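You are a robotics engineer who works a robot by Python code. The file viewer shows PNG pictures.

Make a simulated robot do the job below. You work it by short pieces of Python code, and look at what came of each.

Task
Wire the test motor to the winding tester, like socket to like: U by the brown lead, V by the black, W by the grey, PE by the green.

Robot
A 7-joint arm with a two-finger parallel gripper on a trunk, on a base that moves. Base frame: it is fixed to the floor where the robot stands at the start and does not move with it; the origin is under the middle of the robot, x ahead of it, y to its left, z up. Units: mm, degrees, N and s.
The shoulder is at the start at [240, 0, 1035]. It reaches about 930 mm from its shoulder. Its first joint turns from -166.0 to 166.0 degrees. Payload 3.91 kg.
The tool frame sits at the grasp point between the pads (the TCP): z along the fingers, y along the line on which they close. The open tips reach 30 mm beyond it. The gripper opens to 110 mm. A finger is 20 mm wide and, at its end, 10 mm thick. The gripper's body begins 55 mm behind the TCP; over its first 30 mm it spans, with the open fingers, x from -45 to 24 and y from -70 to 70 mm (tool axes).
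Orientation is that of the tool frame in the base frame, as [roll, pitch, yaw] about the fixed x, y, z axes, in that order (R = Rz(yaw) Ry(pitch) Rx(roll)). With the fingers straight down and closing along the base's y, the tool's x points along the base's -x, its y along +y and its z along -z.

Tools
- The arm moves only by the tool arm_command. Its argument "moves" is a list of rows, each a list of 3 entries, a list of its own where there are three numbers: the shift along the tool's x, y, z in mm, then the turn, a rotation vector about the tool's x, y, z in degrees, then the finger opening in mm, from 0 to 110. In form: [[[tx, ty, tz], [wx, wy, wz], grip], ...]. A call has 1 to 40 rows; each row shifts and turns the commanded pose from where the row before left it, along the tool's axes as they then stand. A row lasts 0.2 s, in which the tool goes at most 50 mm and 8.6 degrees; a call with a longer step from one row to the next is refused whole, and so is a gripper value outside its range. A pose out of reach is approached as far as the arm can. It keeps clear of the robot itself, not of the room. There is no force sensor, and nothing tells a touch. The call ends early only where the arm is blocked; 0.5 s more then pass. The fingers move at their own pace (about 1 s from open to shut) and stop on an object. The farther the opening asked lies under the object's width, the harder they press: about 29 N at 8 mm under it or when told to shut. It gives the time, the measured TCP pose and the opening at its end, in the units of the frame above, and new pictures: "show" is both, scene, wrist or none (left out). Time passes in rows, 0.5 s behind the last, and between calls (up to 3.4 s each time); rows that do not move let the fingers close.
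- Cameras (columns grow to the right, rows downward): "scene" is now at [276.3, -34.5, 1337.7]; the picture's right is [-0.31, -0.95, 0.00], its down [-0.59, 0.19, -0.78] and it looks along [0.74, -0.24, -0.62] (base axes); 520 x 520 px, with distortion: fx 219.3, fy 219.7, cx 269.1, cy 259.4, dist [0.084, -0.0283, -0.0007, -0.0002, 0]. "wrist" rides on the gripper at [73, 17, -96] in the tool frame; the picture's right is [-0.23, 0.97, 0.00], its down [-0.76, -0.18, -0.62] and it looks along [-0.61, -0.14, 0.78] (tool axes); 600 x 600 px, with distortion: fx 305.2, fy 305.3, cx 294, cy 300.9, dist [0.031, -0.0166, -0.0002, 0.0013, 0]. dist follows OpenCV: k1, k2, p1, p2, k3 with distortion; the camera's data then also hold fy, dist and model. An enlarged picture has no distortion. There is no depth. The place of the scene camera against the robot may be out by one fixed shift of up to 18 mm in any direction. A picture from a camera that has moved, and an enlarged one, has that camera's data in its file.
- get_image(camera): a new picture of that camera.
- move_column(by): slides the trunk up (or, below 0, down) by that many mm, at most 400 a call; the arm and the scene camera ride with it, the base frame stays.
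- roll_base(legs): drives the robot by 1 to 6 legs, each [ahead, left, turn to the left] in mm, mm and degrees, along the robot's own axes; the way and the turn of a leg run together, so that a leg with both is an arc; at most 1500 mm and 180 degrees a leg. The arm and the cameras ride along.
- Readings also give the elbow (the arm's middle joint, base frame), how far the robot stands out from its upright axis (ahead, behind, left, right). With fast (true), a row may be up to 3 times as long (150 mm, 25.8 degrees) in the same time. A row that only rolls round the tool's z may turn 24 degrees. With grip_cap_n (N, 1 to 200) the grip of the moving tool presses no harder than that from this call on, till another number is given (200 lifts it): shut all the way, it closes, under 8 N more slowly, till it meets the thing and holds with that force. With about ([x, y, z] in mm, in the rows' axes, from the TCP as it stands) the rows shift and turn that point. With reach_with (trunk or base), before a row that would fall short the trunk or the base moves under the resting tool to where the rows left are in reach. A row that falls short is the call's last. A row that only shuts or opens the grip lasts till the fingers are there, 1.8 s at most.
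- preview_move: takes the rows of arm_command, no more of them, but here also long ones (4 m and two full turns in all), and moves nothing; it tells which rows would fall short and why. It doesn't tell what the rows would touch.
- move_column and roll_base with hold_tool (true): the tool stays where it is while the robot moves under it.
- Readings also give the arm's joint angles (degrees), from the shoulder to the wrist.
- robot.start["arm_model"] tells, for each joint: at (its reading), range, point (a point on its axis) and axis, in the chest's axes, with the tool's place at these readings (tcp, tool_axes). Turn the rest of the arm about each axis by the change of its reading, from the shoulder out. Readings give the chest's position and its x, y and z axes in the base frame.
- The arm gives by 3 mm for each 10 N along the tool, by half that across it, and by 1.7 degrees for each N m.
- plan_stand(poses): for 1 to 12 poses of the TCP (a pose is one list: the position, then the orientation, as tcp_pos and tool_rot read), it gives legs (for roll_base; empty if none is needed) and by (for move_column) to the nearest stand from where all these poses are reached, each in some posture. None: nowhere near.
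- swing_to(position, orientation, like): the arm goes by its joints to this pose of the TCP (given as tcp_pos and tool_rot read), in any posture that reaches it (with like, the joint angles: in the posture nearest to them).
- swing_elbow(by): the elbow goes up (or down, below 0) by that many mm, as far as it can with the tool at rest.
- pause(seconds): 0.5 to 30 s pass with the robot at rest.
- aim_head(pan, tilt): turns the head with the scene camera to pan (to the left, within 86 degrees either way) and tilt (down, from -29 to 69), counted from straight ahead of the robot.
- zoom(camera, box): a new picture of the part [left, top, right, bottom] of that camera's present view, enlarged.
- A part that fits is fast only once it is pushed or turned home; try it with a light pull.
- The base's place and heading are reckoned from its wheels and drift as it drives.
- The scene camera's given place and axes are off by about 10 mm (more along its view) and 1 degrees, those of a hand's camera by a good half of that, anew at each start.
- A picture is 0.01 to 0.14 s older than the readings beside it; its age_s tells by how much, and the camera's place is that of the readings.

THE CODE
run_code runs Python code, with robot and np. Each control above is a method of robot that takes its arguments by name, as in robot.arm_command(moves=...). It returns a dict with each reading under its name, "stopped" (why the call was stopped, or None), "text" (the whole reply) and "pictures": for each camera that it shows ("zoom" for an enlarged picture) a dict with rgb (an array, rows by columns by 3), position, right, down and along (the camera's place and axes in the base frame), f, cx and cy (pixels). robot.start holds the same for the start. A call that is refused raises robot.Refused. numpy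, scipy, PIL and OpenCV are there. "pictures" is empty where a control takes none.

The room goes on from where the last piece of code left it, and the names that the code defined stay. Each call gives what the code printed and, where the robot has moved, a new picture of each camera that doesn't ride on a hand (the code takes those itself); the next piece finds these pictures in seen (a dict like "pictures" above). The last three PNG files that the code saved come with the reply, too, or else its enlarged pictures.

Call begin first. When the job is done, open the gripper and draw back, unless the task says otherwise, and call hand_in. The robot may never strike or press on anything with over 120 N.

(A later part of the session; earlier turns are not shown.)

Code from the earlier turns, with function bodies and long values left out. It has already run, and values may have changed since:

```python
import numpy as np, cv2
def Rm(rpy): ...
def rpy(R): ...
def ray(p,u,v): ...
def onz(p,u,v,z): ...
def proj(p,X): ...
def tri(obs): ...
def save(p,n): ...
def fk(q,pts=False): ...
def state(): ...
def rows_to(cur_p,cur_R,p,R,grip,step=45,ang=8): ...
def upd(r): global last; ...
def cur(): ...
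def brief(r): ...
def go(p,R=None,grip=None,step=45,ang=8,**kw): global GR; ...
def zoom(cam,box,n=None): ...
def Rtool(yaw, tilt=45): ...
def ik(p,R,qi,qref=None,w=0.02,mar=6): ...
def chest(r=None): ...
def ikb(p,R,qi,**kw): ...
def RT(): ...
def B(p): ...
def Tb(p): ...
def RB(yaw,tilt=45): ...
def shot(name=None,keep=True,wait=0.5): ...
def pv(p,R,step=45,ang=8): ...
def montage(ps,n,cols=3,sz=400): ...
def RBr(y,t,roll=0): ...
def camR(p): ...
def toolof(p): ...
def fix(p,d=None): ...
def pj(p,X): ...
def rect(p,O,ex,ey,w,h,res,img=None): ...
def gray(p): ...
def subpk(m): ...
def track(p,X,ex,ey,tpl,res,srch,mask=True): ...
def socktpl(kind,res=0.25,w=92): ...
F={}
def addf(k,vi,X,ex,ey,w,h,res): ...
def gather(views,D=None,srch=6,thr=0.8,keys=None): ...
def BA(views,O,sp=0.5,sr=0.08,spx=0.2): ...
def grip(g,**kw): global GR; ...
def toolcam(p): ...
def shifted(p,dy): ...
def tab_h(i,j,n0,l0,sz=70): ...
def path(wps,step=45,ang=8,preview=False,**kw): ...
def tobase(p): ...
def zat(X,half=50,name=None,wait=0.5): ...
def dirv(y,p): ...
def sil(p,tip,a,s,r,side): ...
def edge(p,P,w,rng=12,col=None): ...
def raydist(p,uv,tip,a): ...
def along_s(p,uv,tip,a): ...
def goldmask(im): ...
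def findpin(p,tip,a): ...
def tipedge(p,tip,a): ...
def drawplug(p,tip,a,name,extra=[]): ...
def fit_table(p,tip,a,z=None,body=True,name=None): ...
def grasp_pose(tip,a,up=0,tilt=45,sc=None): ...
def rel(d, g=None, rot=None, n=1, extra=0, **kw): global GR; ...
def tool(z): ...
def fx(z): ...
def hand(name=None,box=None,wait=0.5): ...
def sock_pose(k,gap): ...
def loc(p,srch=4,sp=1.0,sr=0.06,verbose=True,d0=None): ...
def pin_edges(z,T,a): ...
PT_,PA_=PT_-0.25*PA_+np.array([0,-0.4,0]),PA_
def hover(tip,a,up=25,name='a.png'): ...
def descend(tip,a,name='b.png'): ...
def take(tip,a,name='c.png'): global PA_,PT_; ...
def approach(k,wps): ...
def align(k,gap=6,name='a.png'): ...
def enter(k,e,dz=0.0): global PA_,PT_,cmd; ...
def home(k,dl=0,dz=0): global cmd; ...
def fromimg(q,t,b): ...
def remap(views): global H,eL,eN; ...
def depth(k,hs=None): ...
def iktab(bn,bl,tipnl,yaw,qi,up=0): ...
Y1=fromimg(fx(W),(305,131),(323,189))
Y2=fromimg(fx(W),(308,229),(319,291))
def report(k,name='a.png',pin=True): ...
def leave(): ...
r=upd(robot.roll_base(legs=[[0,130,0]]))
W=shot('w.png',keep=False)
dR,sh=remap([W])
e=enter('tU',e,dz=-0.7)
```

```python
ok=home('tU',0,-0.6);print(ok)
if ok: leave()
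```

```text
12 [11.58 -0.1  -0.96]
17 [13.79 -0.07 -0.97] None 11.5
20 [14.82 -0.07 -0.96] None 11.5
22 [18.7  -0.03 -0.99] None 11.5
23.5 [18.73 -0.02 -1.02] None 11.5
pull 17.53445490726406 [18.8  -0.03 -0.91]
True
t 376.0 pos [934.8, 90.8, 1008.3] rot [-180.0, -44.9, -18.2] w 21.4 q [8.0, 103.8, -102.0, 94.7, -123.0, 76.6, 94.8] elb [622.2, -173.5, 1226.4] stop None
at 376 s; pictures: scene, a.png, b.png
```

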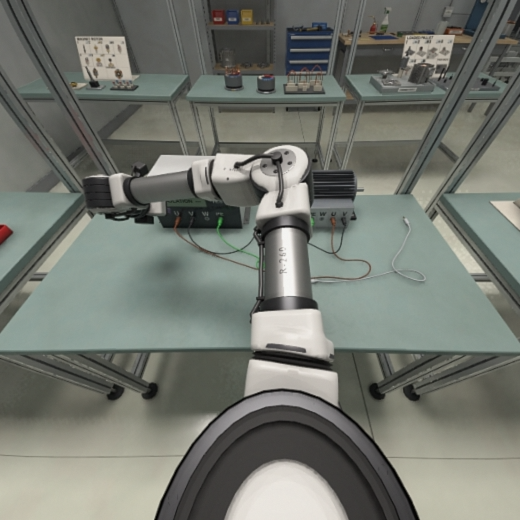

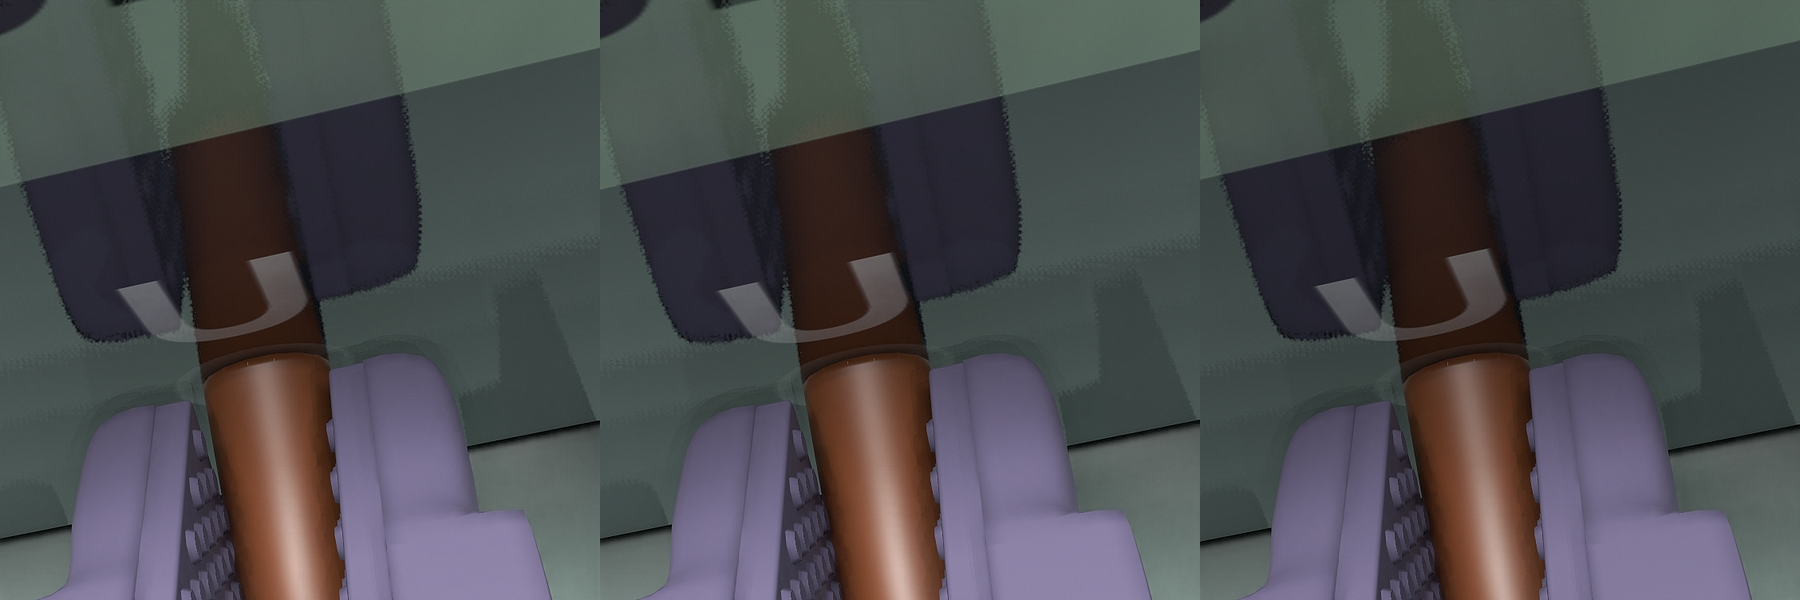

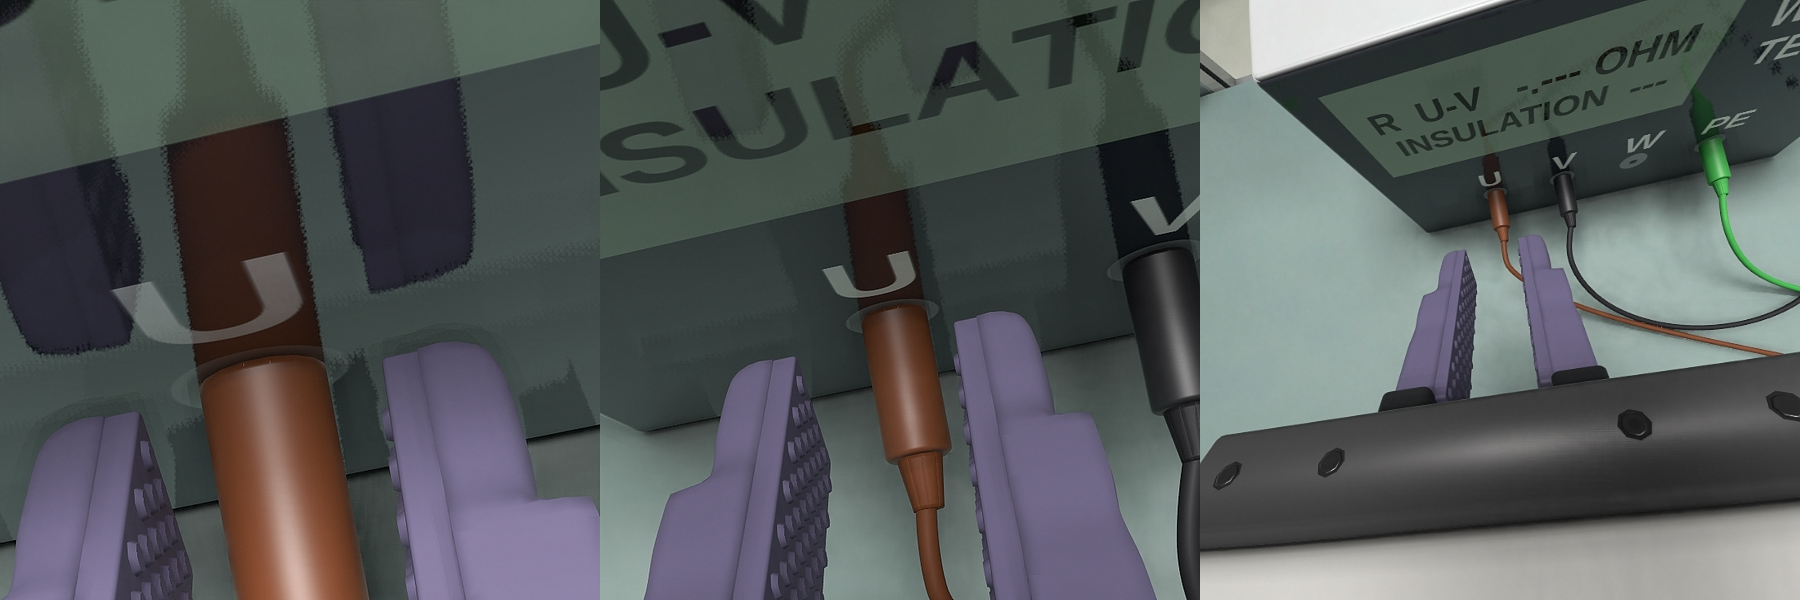

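```python
grip(26)
path([(B([810,150,1030]),RB(10)),(B([810,0,1030]),RB(5,50))],step=40)
r=upd(robot.roll_base(legs=[[0,-120,0]]));brief(r)
W=shot('w.png',keep=False);dR2,sh2=remap([W])
Y2=(dR2@(dR@Y2[0]+sh)+sh2,dR2@dR@Y2[1]);Y1=(dR2@(dR@Y1[0]+sh)+sh2,dR2@dR@Y1[1])
wp=[(B([850,-400,1020]),RB(0)),grasp_pose(*Y2,80)]
t=path(wp+[grasp_pose(*Y2,-3)],preview=True);print(t)
if 'every' in t:
    path(wp,step=40);z=zat(Y2[0]-24*Y2[1],75);save(z['full'],'w.png');Y2=fit_table(fx(z),*Y2,name='a.png')
```

```text
t 379.5 pos [767.3, -254.2, 1030.4] rot [-179.8, -49.8, -13.1] w 25.6 q [74.5, 104.9, -94.1, 130.1, -129.0, 51.0, 71.6] elb [308.7, -398.9, 1237.4] stop None
t 380.9 pos [730.0, -368.8, 1030.7] rot [-179.8, -49.7, -13.3] w 25.6 q [74.4, 104.9, -94.1, 130.1, -129.0, 51.1, 71.7] elb [275.4, -509.3, 1234.6] stop None
 loc n 5 rms 0.018 d [-0.49 -0.06 -0.28  0.03 -0.03 -0.08] sd [0.74 0.83 0.71]
rot [-0.03  0.03  0.08] shift at hand [array([ 0.32, -0.09,  0.35])]
-18.18117859376082 [954.07 379.59 901.88] [ 953.98 -212.14  900.43]
every row is in reach
t 384.3 pos [773.0, -742.8, 957.7] rot [-179.7, -44.9, -18.4] w 25.6 q [65.9, 90.5, -98.5, 59.7, -77.7, 38.4, -10.3] elb [324.2, -516.6, 1147.7] stop None
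plug tip [1014.72 -465.03  857.3 ] yaw 0.84 res 0.043 body dr 0.054
at 385 s; pictures: scene, w.png, a.png
```

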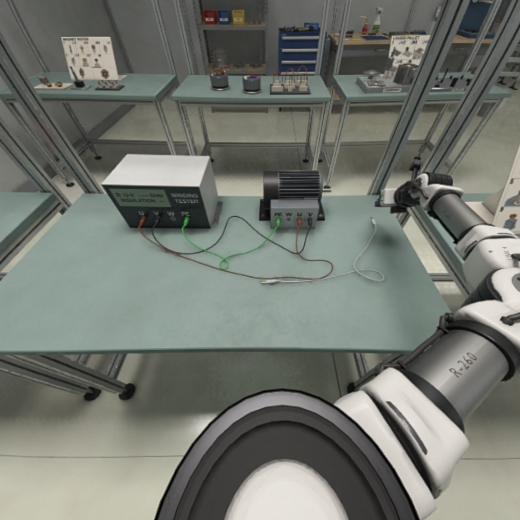

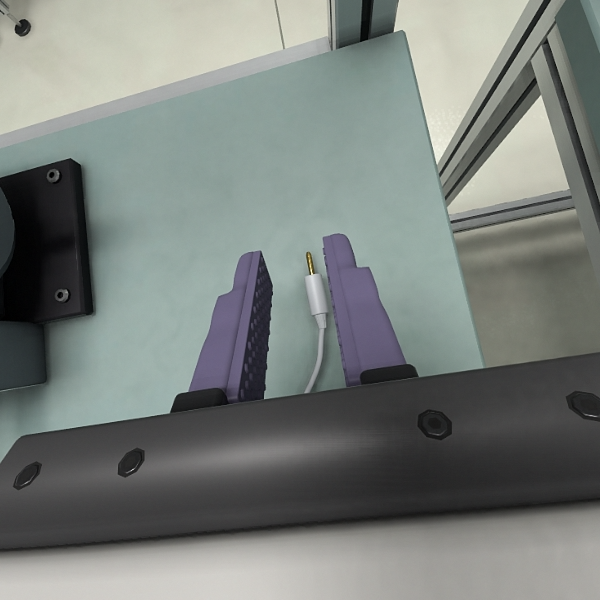

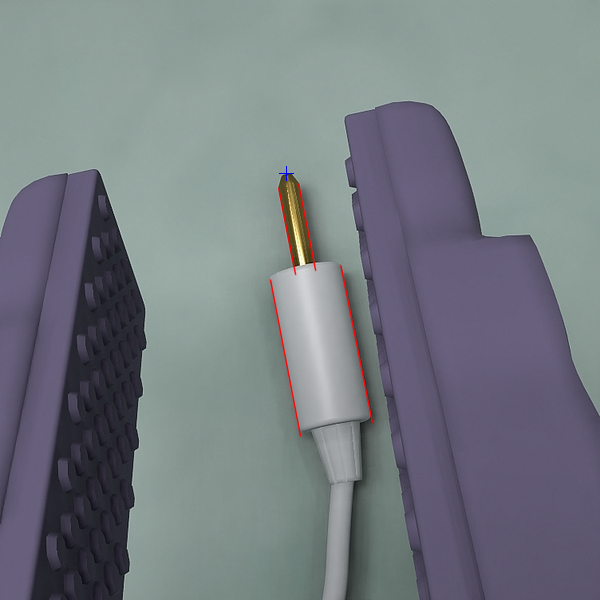

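```python
zs=zoom('scene',[230,200,390,360])
Y2=hover(*Y2,22);Y2=descend(*Y2);take(*Y2);save(zs,'s.png')
```

```text
t 385.5 pos [771.0, -745.3, 900.5] rot [-179.8, -45.1, -17.6] w 25.6 q [65.1, 85.2, -99.4, 57.2, -78.5, 35.2, -14.3] elb [329.0, -515.2, 1108.9] stop None
plug tip [1014.21 -466.34  857.3 ] yaw 0.65 res 0.05 body dr 0.078
plug tip [1013.99 -465.52  857.3 ] yaw 0.65 res 0.052 body dr 0.08
move [ -0.14  -0.26 -21.12] [-0.09  0.13  0.06]
t 387.7 pos [771.6, -745.0, 880.5] rot [-179.8, -44.9, -17.6] w 25.6 q [64.5, 83.4, -99.7, 55.7, -78.7, 34.1, -15.6] elb [329.9, -513.5, 1098.1] stop None
plug tip [1015.24 -466.07  857.3 ] yaw 0.72 res 0.057 body dr 0.091
off [-0.06  0.08  1.09]
t 389.2 pos [771.4, -745.1, 880.8] rot [-179.9, -45.0, -17.1] w 11.6 q [64.5, 83.2, -99.3, 55.4, -78.2, 34.5, -16.9] elb [332.0, -512.7, 1100.7] stop None
plug tip [1015.23 -466.03  857.3 ] yaw 0.52 res 0.01 body dr 0
tip in tool [18.57  0.81 52.23] [0.71 0.01 0.71]
after lift [-0. -0. -0.] [0.71 0.01 0.71]
at 391 s; pictures: scene, b.png, c.png, s.png
```

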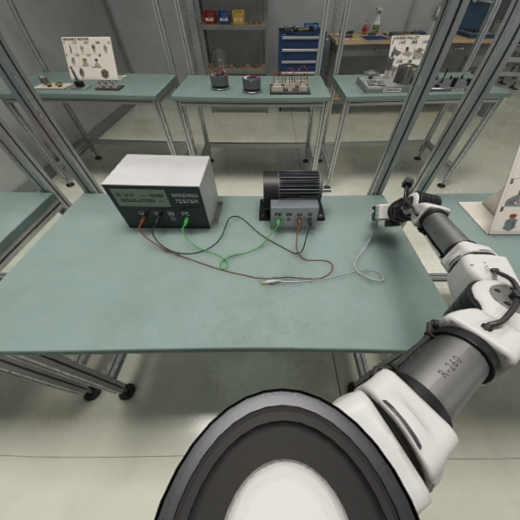

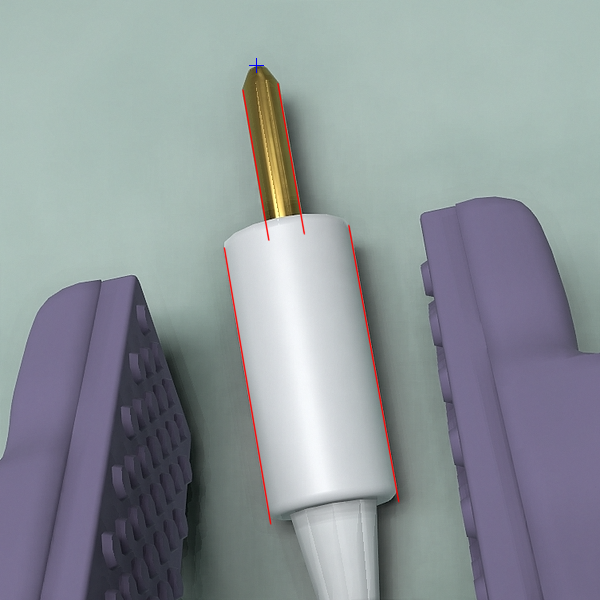

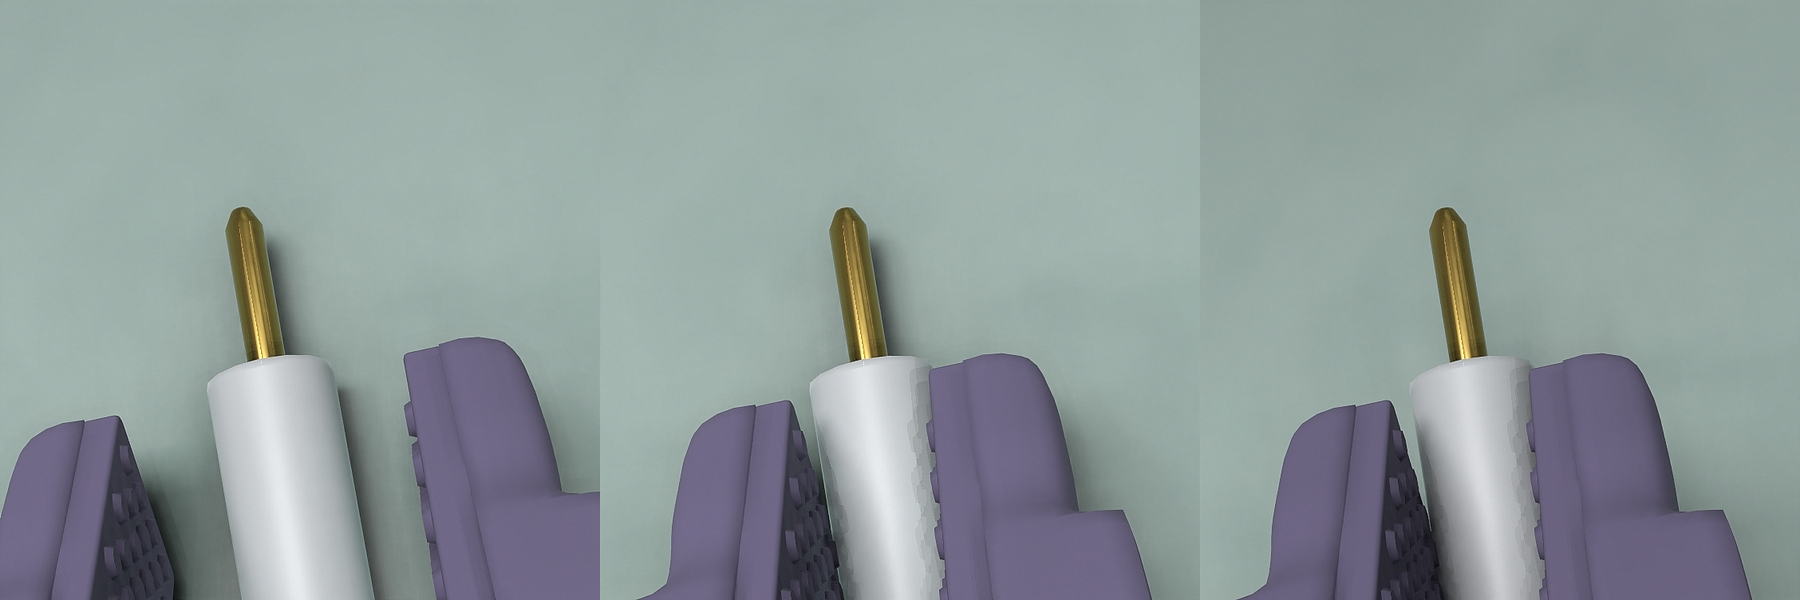

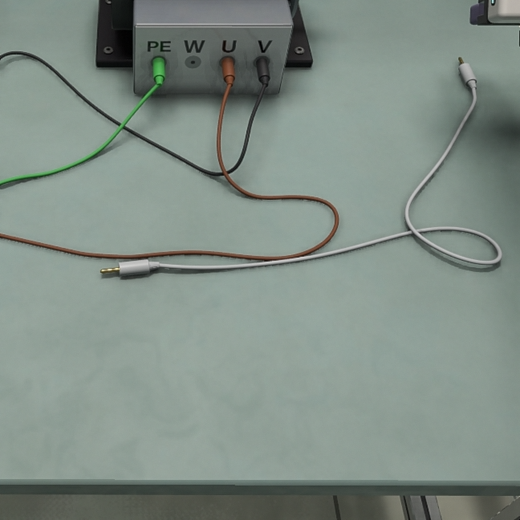

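```python
if approach('mW',[(B([930,-460,975]),RB(0)),(B([820,-380,990]),RB(0)),(B([810,-150,980]),RB(0))]):
    e=align('mW')
```

```text
every row is in reach
t 396.4 pos [788.8, -403.3, 924.1] rot [179.7, -44.7, -17.6] w 11.6 q [63.1, 95.0, -105.4, 113.8, -135.5, 50.8, 71.4] elb [340.4, -511.1, 1168.4] stop None
 loc n 5 rms 0.053 d [-0.48  2.21 -0.14 -0.07  0.03  0.07] sd [0.06 0.07 0.1 ]
 pin moved in hand (along,side) -0.01 -0.04  tip-socket (n,l,z) [-29.07   0.67   0.38] yaw,pitch [-0.01 -0.33]
 loc n 5 rms 0.088 d [-0.44  2.08 -0.15 -0.04 -0.02  0.1 ] sd [0.05 0.05 0.08]
 pin moved in hand (along,side) -0.01 -0.06  tip-socket (n,l,z) [-5.77  0.51  0.18] yaw,pitch [ 0.04 -0.48]
at 399 s; pictures: scene, a.png, w.png
```

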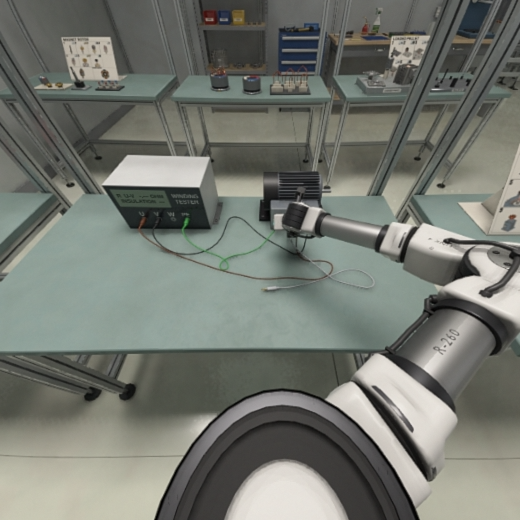

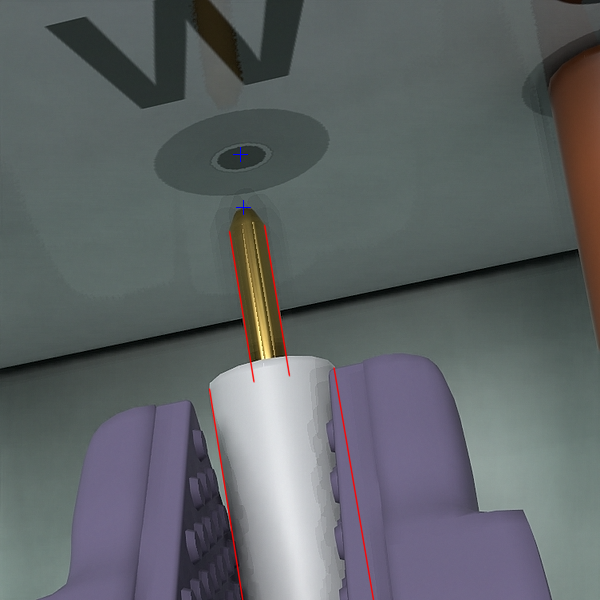

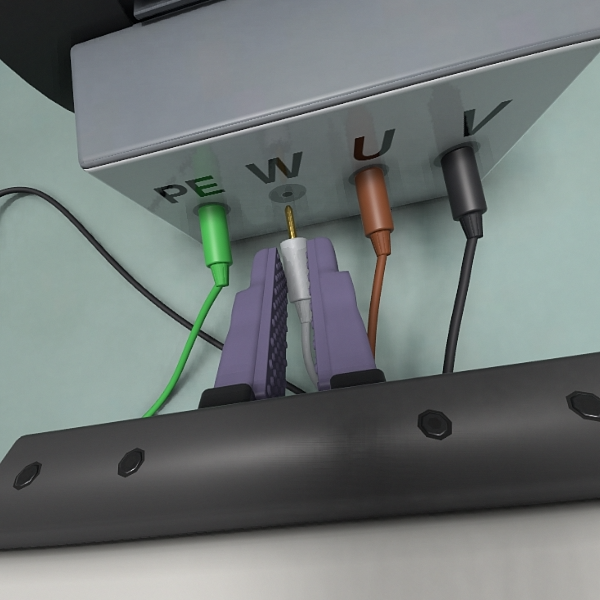

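```python
e=enter('mW',e,dz=0.5)
```

```text
mouth [-1.17 -0.38  0.35]
1.5 [ 0.85 -0.36  0.35]
5 [ 4.48 -0.18  0.46]
at 404 s; pictures: scene, a.png
```

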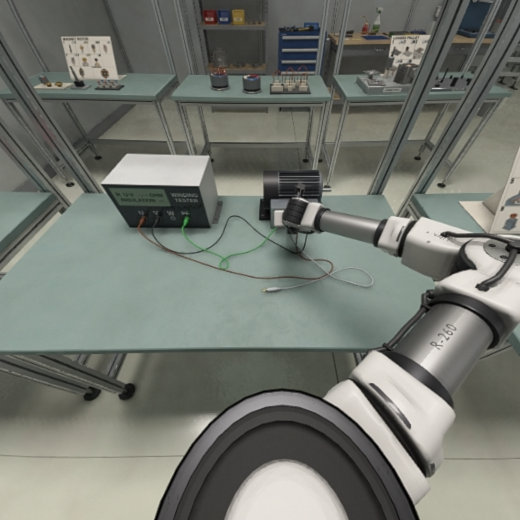

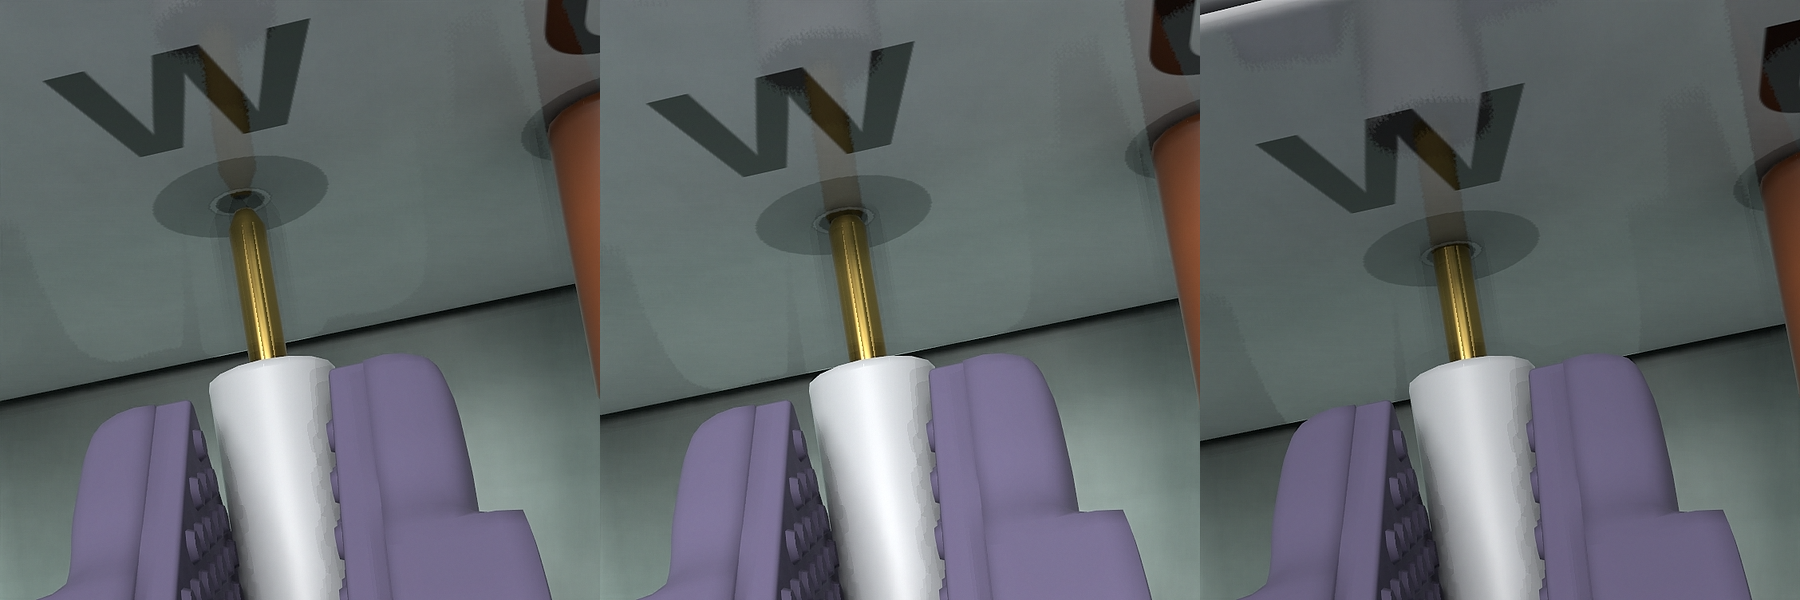

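```python
def depth(k,hs=None):
    h=hand()
    try: t,R,d=loc(h['full'],srch=9,verbose=False,d0=np.r_[(h['tcp']-toolof(h['full'])[0])/2,0,0,0])
    except Exception: print('(no marks: from readings)');t,R=tool(h)
    e=Tb(t+R@PT_-F[k][0])
    if hs is not None: hs.append(h)
    return e
cmd=4.5
ok=home('mW',0.1,0);print(ok)
if ok: leave()
```

```text
12 [11.14 -0.16  0.4 ]
17 [13.6  -0.2   0.49] None 11.6
20 [16.74 -0.22  0.26] None 11.6
22 [18.46 -0.24 -0.08] None 11.6
23.5 [18.44 -0.23  0.2 ] None 11.6
pull 17.235511401274934 [18.33 -0.2   0.28]
True
t 415.9 pos [770.8, -398.8, 1010.2] rot [179.8, -45.0, -17.6] w 21.6 q [67.2, 104.5, -97.5, 119.0, -123.5, 52.4, 68.9] elb [312.6, -509.5, 1231.6] stop None
at 416 s; pictures: scene, a.png, b.png
```

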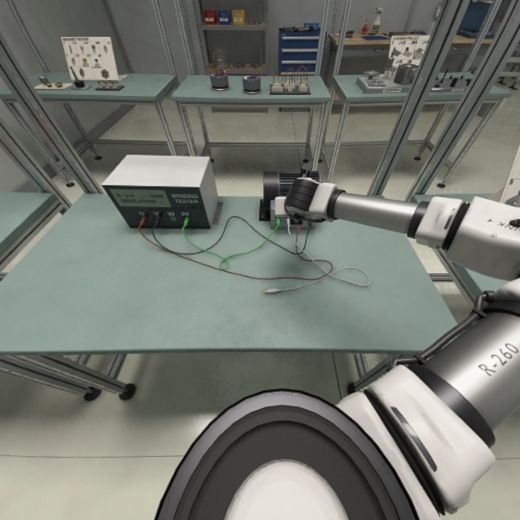

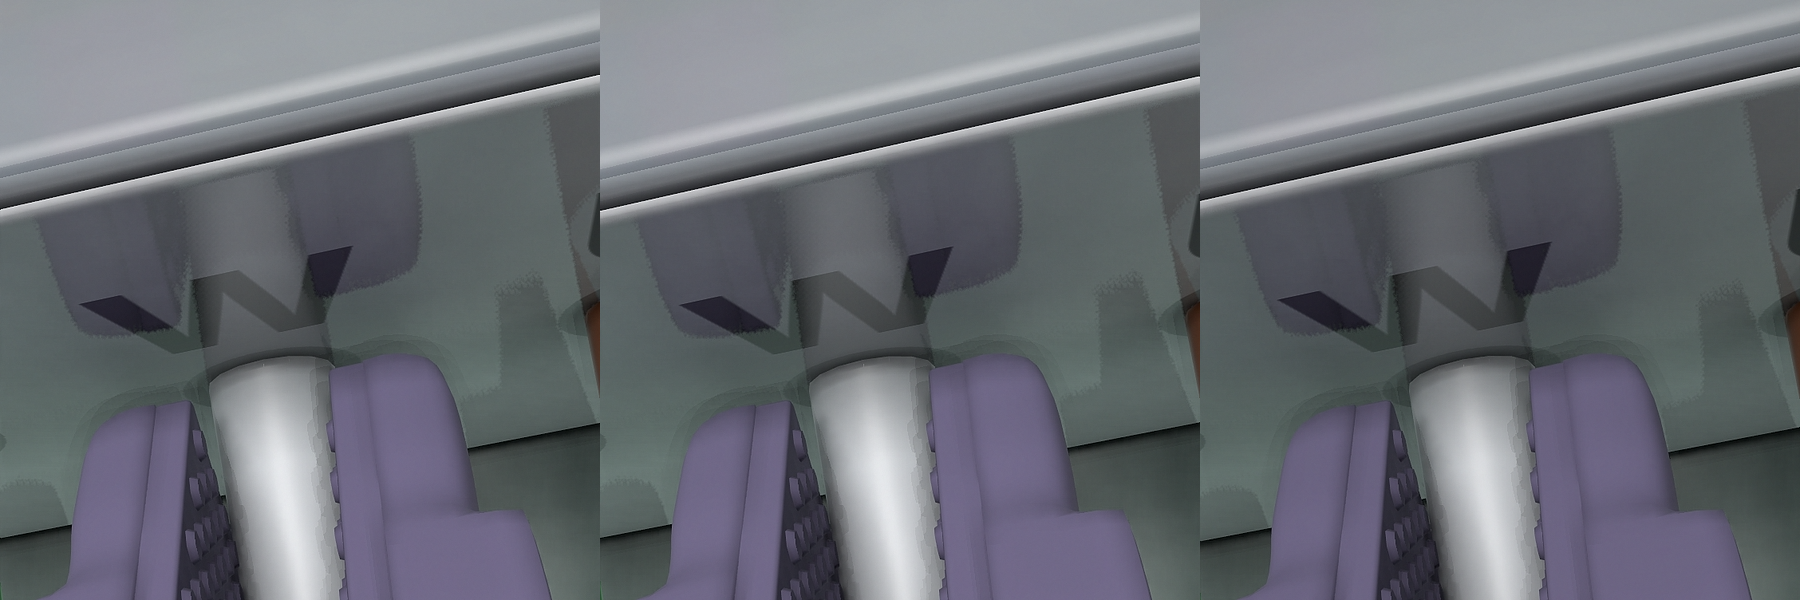

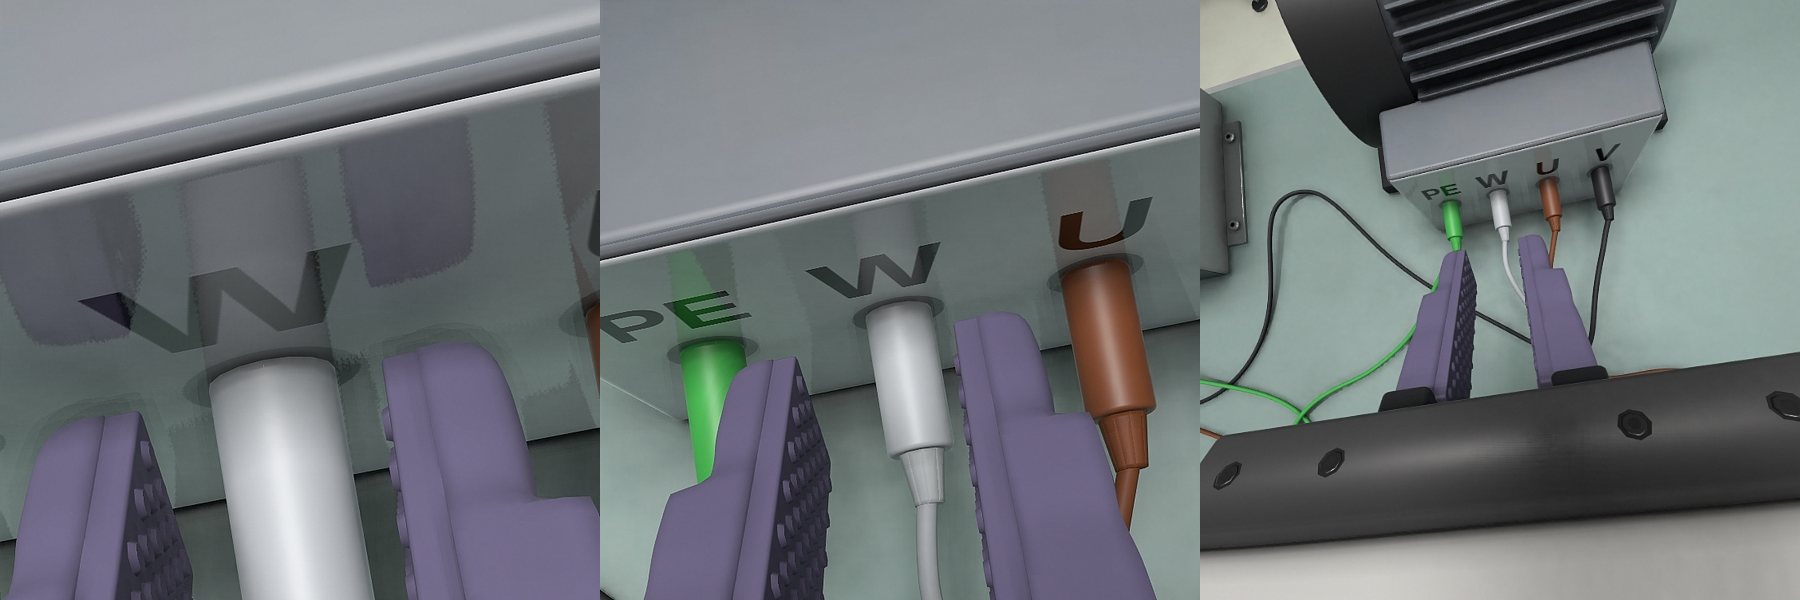

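```python
zoom('scene',[230,200,390,360],'s.png')
grip(110)
path([(B([770,-170,1020]),RB(45)),(B([700,-220,1000]),RB(95))],step=40)
W=shot('w.png',keep=False)
```

```text
t 421.0 pos [596.9, -427.2, 1002.3] rot [179.8, -45.3, 77.1] w 109.8 q [84.8, 84.2, -85.7, 101.0, -50.5, 86.1, -78.8] elb [206.6, -521.5, 1112.5] stop None
at 421 s; pictures: scene, s.png, w.png
```

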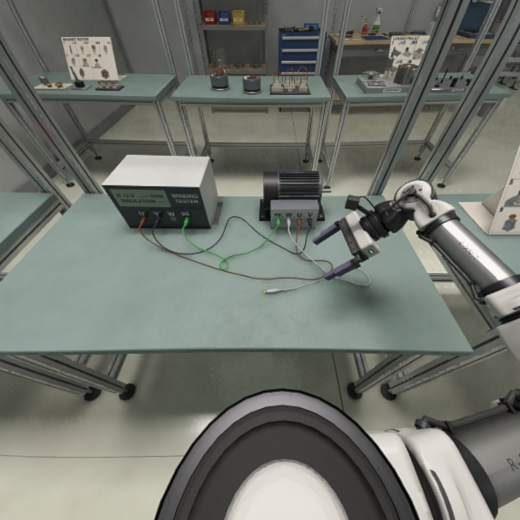

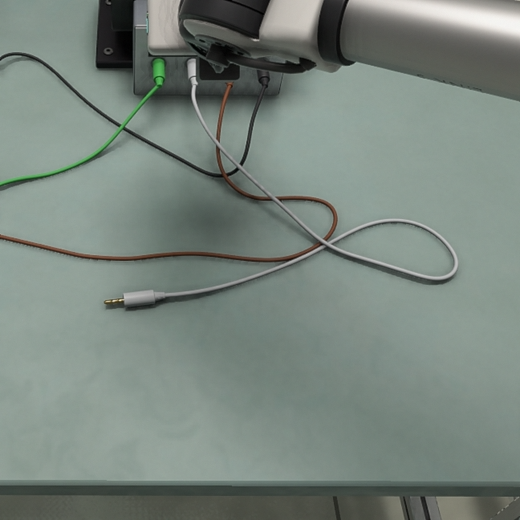

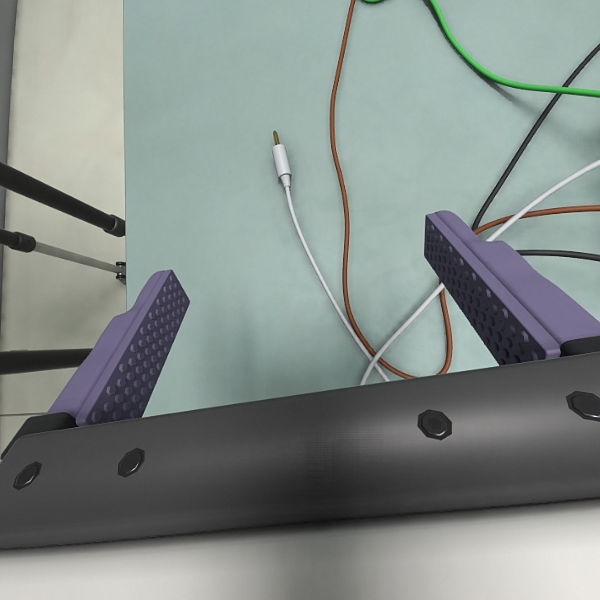

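```python
Y1=fromimg(fx(W),(274,130),(287,186))
grip(26)
path([grasp_pose(*Y1,70)],step=35)
Y1=hover(*Y1,22);Y1=descend(*Y1);take(*Y1)
```

```text
[673.11 -42.29 857.3 ] 98.16016780153383
t 423.8 pos [616.1, -298.7, 946.4] rot [-179.7, -45.1, 79.6] w 25.8 q [79.8, 81.2, -93.1, 115.7, -58.0, 71.4, -68.4] elb [238.0, -522.1, 1088.3] stop None
t 424.6 pos [620.1, -299.3, 901.8] rot [-179.8, -44.8, 80.2] w 25.8 q [79.3, 78.3, -97.5, 113.6, -61.8, 69.9, -71.4] elb [244.6, -514.1, 1069.4] stop None
plug tip [673.03 -43.07 857.3 ] yaw 98.02 res 0.021 body dr 0.062
plug tip [672.99 -43.02 857.3 ] yaw 98.02 res 0.021 body dr 0.063
move [ -2.53  -0.5  -22.89] [ 0.44 -0.21 -0.36]
t 427.0 pos [616.4, -300.3, 880.0] rot [-179.9, -45.1, 79.7] w 25.8 q [80.1, 76.6, -99.9, 113.1, -63.5, 68.8, -72.9] elb [238.7, -513.7, 1056.5] stop None
plug tip [672.66 -43.26 857.3 ] yaw 97.99 res 0.031 body dr 0.091
off [-0.57 -0.57  0.56]
t 428.8 pos [616.3, -300.4, 880.1] rot [179.4, -45.0, 80.2] w 11.2 q [80.4, 76.5, -99.9, 113.4, -63.8, 68.5, -73.1] elb [236.1, -516.6, 1057.8] stop None
plug tip [672.66 -43.51 857.3 ] yaw 98.15 res 0.011 body dr 0
tip in tool [19.4   0.29 52.26] [ 0.71 -0.    0.71]
after lift [-0.   -0.03 -0.  ] [ 0.71 -0.    0.71]
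at 431 s; pictures: scene, a.png, b.png, c.png
```

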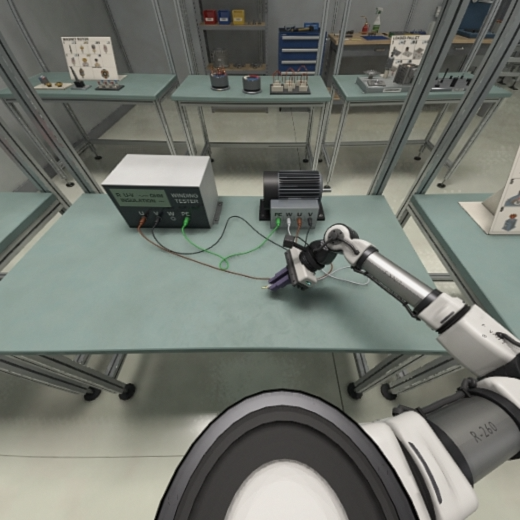

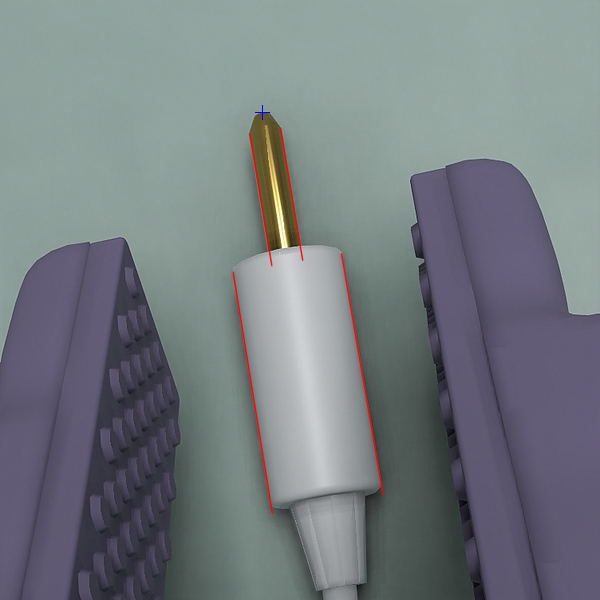

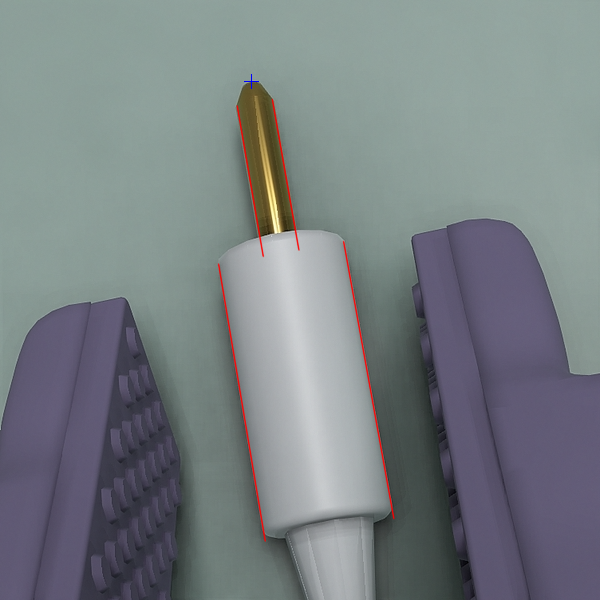

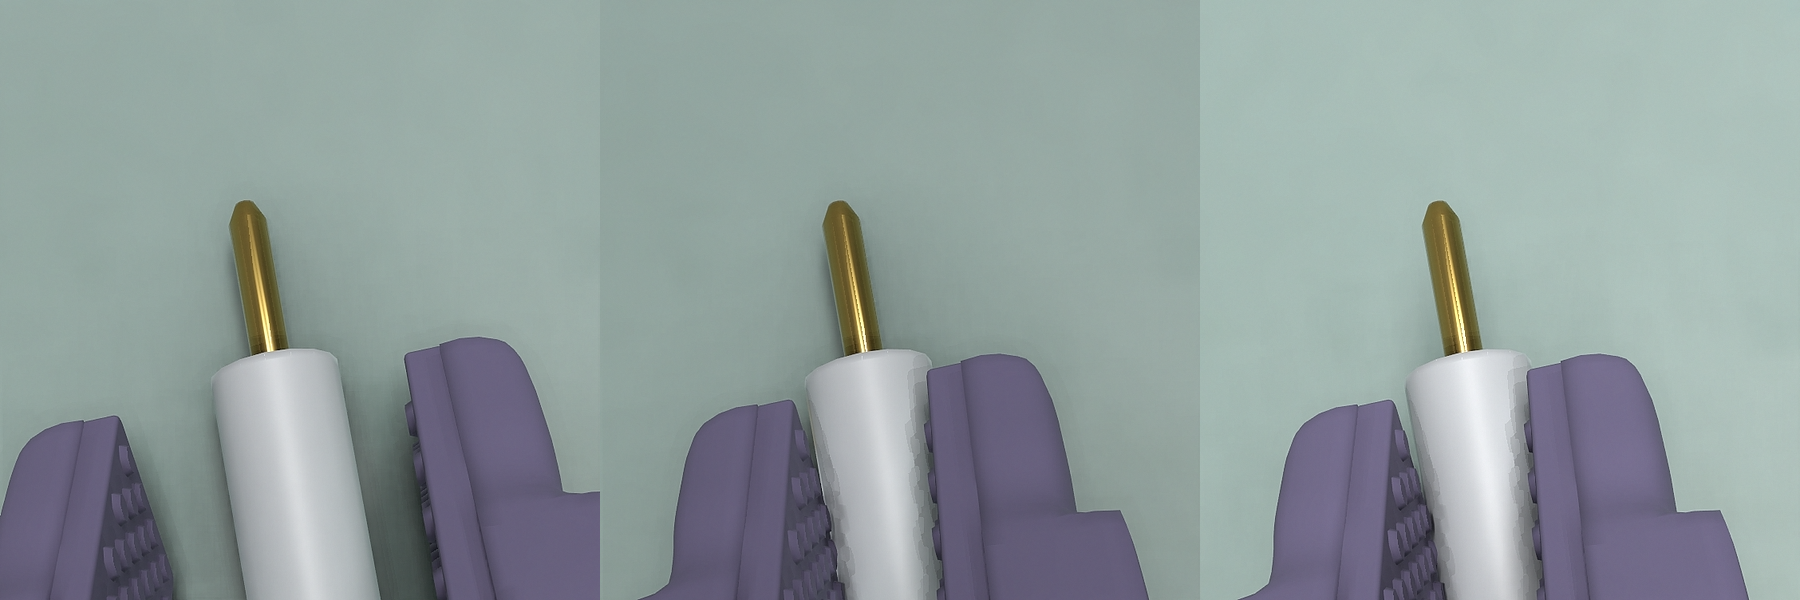

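```python
wp=[(B([690,-70,965]),RB(90)),(B([760,90,975]),RB(55)),(B([810,230,975]),RB(15))]
t=path(wp,preview=True);print(t)
if 'every' in t:
    path(wp[:2],step=20,ang=5);zoom('scene',[170,170,390,390],'a.png')
    path(wp[2:],step=20,ang=5);zoom('scene',[170,170,390,390],'b.png');shot('w.png',keep=False)
```

```text
every row is in reach
t 433.9 pos [751.6, -152.4, 973.7] rot [-179.3, -45.1, 36.3] w 11.0 q [55.2, 98.4, -98.4, 125.6, -105.4, 35.4, 25.2] elb [388.7, -496.6, 1189.2] stop None
t 436.8 pos [840.7, -36.1, 975.3] rot [-180.0, -45.1, -3.0] w 11.0 q [20.3, 91.2, -94.9, 111.3, -135.6, 76.7, 83.5] elb [558.3, -358.6, 1153.4] stop None
at 437 s; pictures: scene, a.png, b.png, w.png
```

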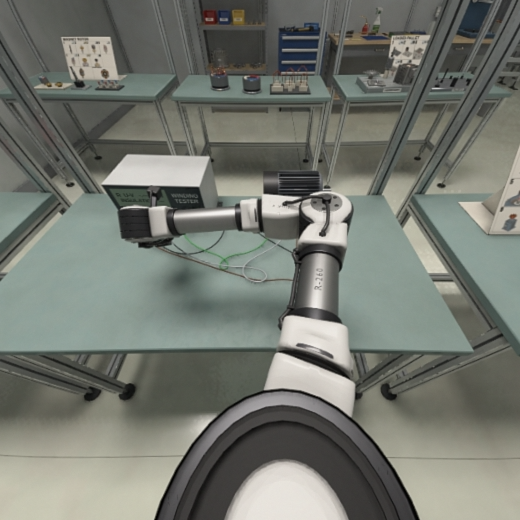

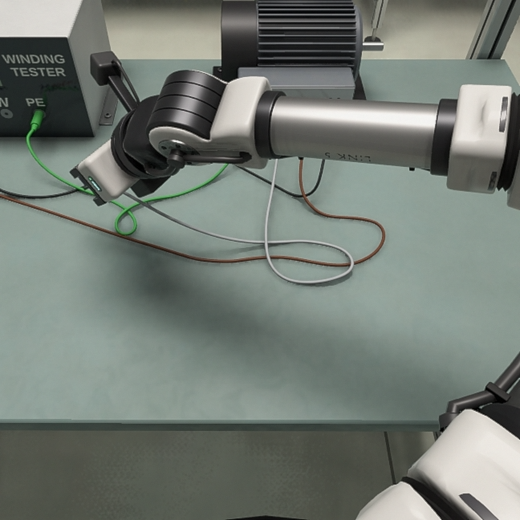

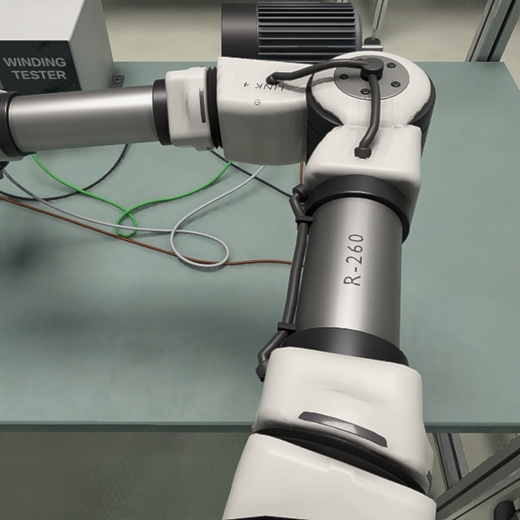

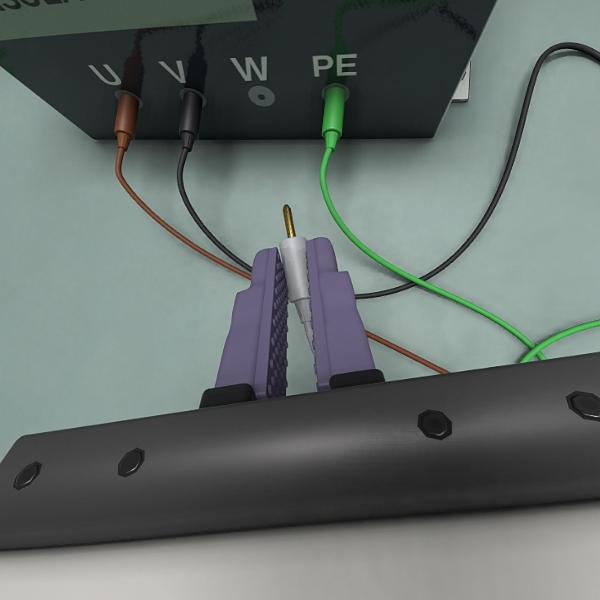

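```python
if approach('tW',[(B([840,280,965]),RB(3))]):
    e=align('tW')
```

```text
every row is in reach
t 439.0 pos [916.3, -5.4, 925.3] rot [179.8, -45.2, -18.4] w 11.0 q [4.5, 86.3, -97.4, 87.4, -139.1, 80.4, 91.0] elb [599.9, -264.9, 1121.2] stop None
 loc n 5 rms 0.054 d [-0.71  2.73  0.38  0.02 -0.01  0.05] sd [0.04 0.07 0.1 ]
 pin moved in hand (along,side) -0.22 -0.46  tip-socket (n,l,z) [-31.85   2.32   1.03] yaw,pitch [0.57 0.14]
 loc n 6 rms 0.157 d [ 0.09  2.46 -0.2  -0.    0.05  0.15] sd [0.05 0.04 0.05]
 pin moved in hand (along,side) -0.22 -0.48  tip-socket (n,l,z) [-6.4  -0.23 -0.36] yaw,pitch [0.66 0.09]
at 441 s; pictures: scene, a.png, w.png
```

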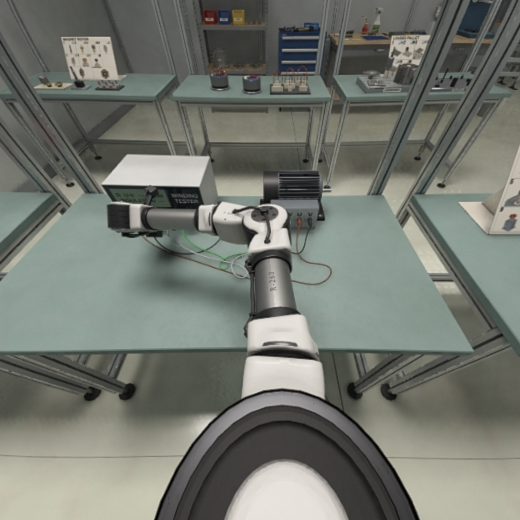

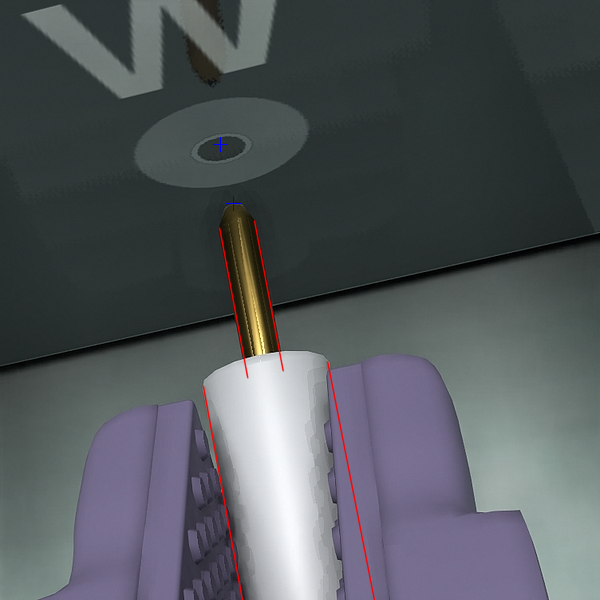

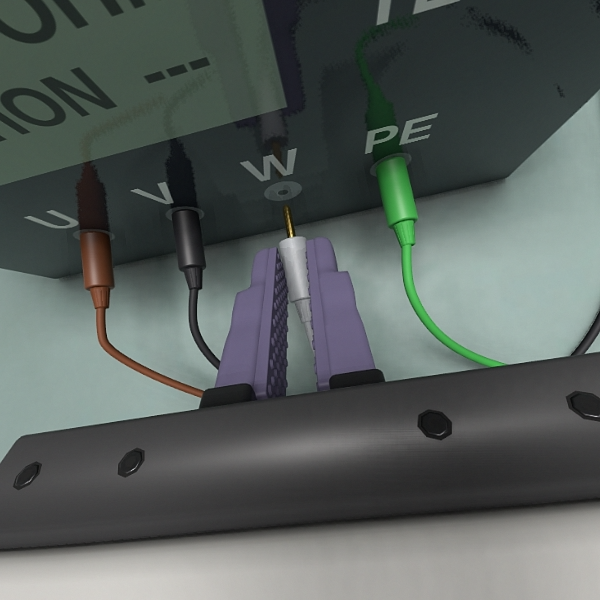

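```python
e=enter('tW',e,dz=-0.9)
```

```text
mouth [-1.62  0.67 -0.4 ]
1.5 [ 0.95  0.53 -0.51]
5 [ 4.63 -0.02 -0.96]
at 446 s; pictures: scene, a.png
```

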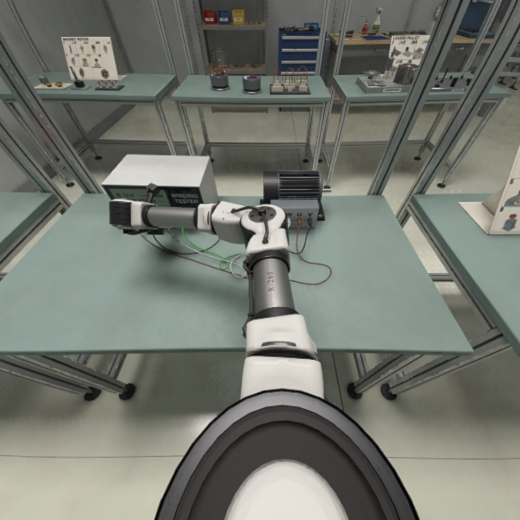

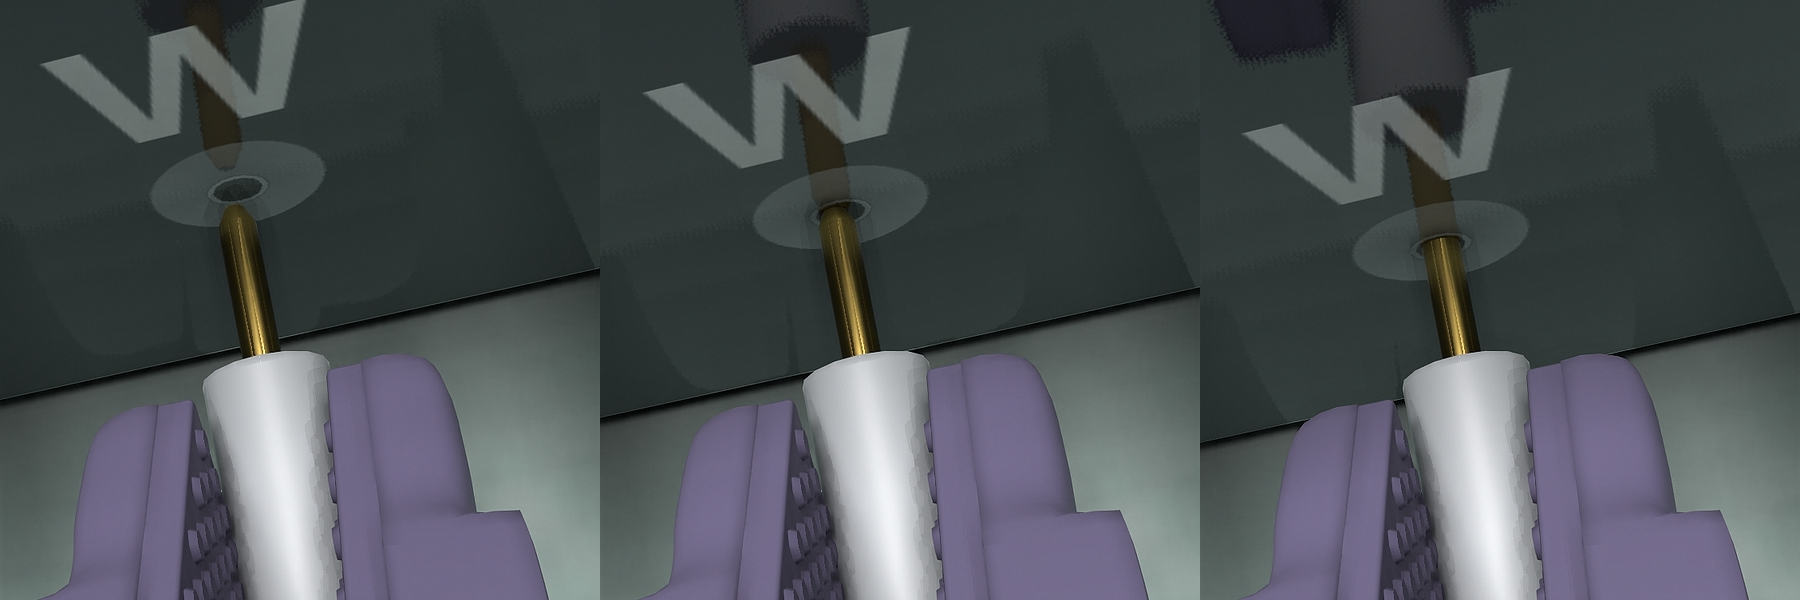

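```python
cmd=4.7
ok=home('tW',-0.3,-0.4);print(ok)
if ok: leave()
```

```text
12 [10.11  0.05 -0.99]
17 [14.06 -0.32 -2.2 ] None 11.0
20 [14.9   0.04 -1.17] None 11.0
22 [18.26  0.07 -1.06] None 11.0
23.5 [18.92  0.11 -1.05] None 11.0
pull 17.720164815118657 [18.84  0.13 -0.82]
True
t 457.6 pos [902.5, -2.9, 1008.1] rot [179.9, -45.3, -18.5] w 22.3 q [5.8, 91.3, -92.1, 91.7, -134.0, 86.0, 88.9] elb [596.0, -275.9, 1165.3] stop None
at 458 s; pictures: scene, a.png, b.png
```

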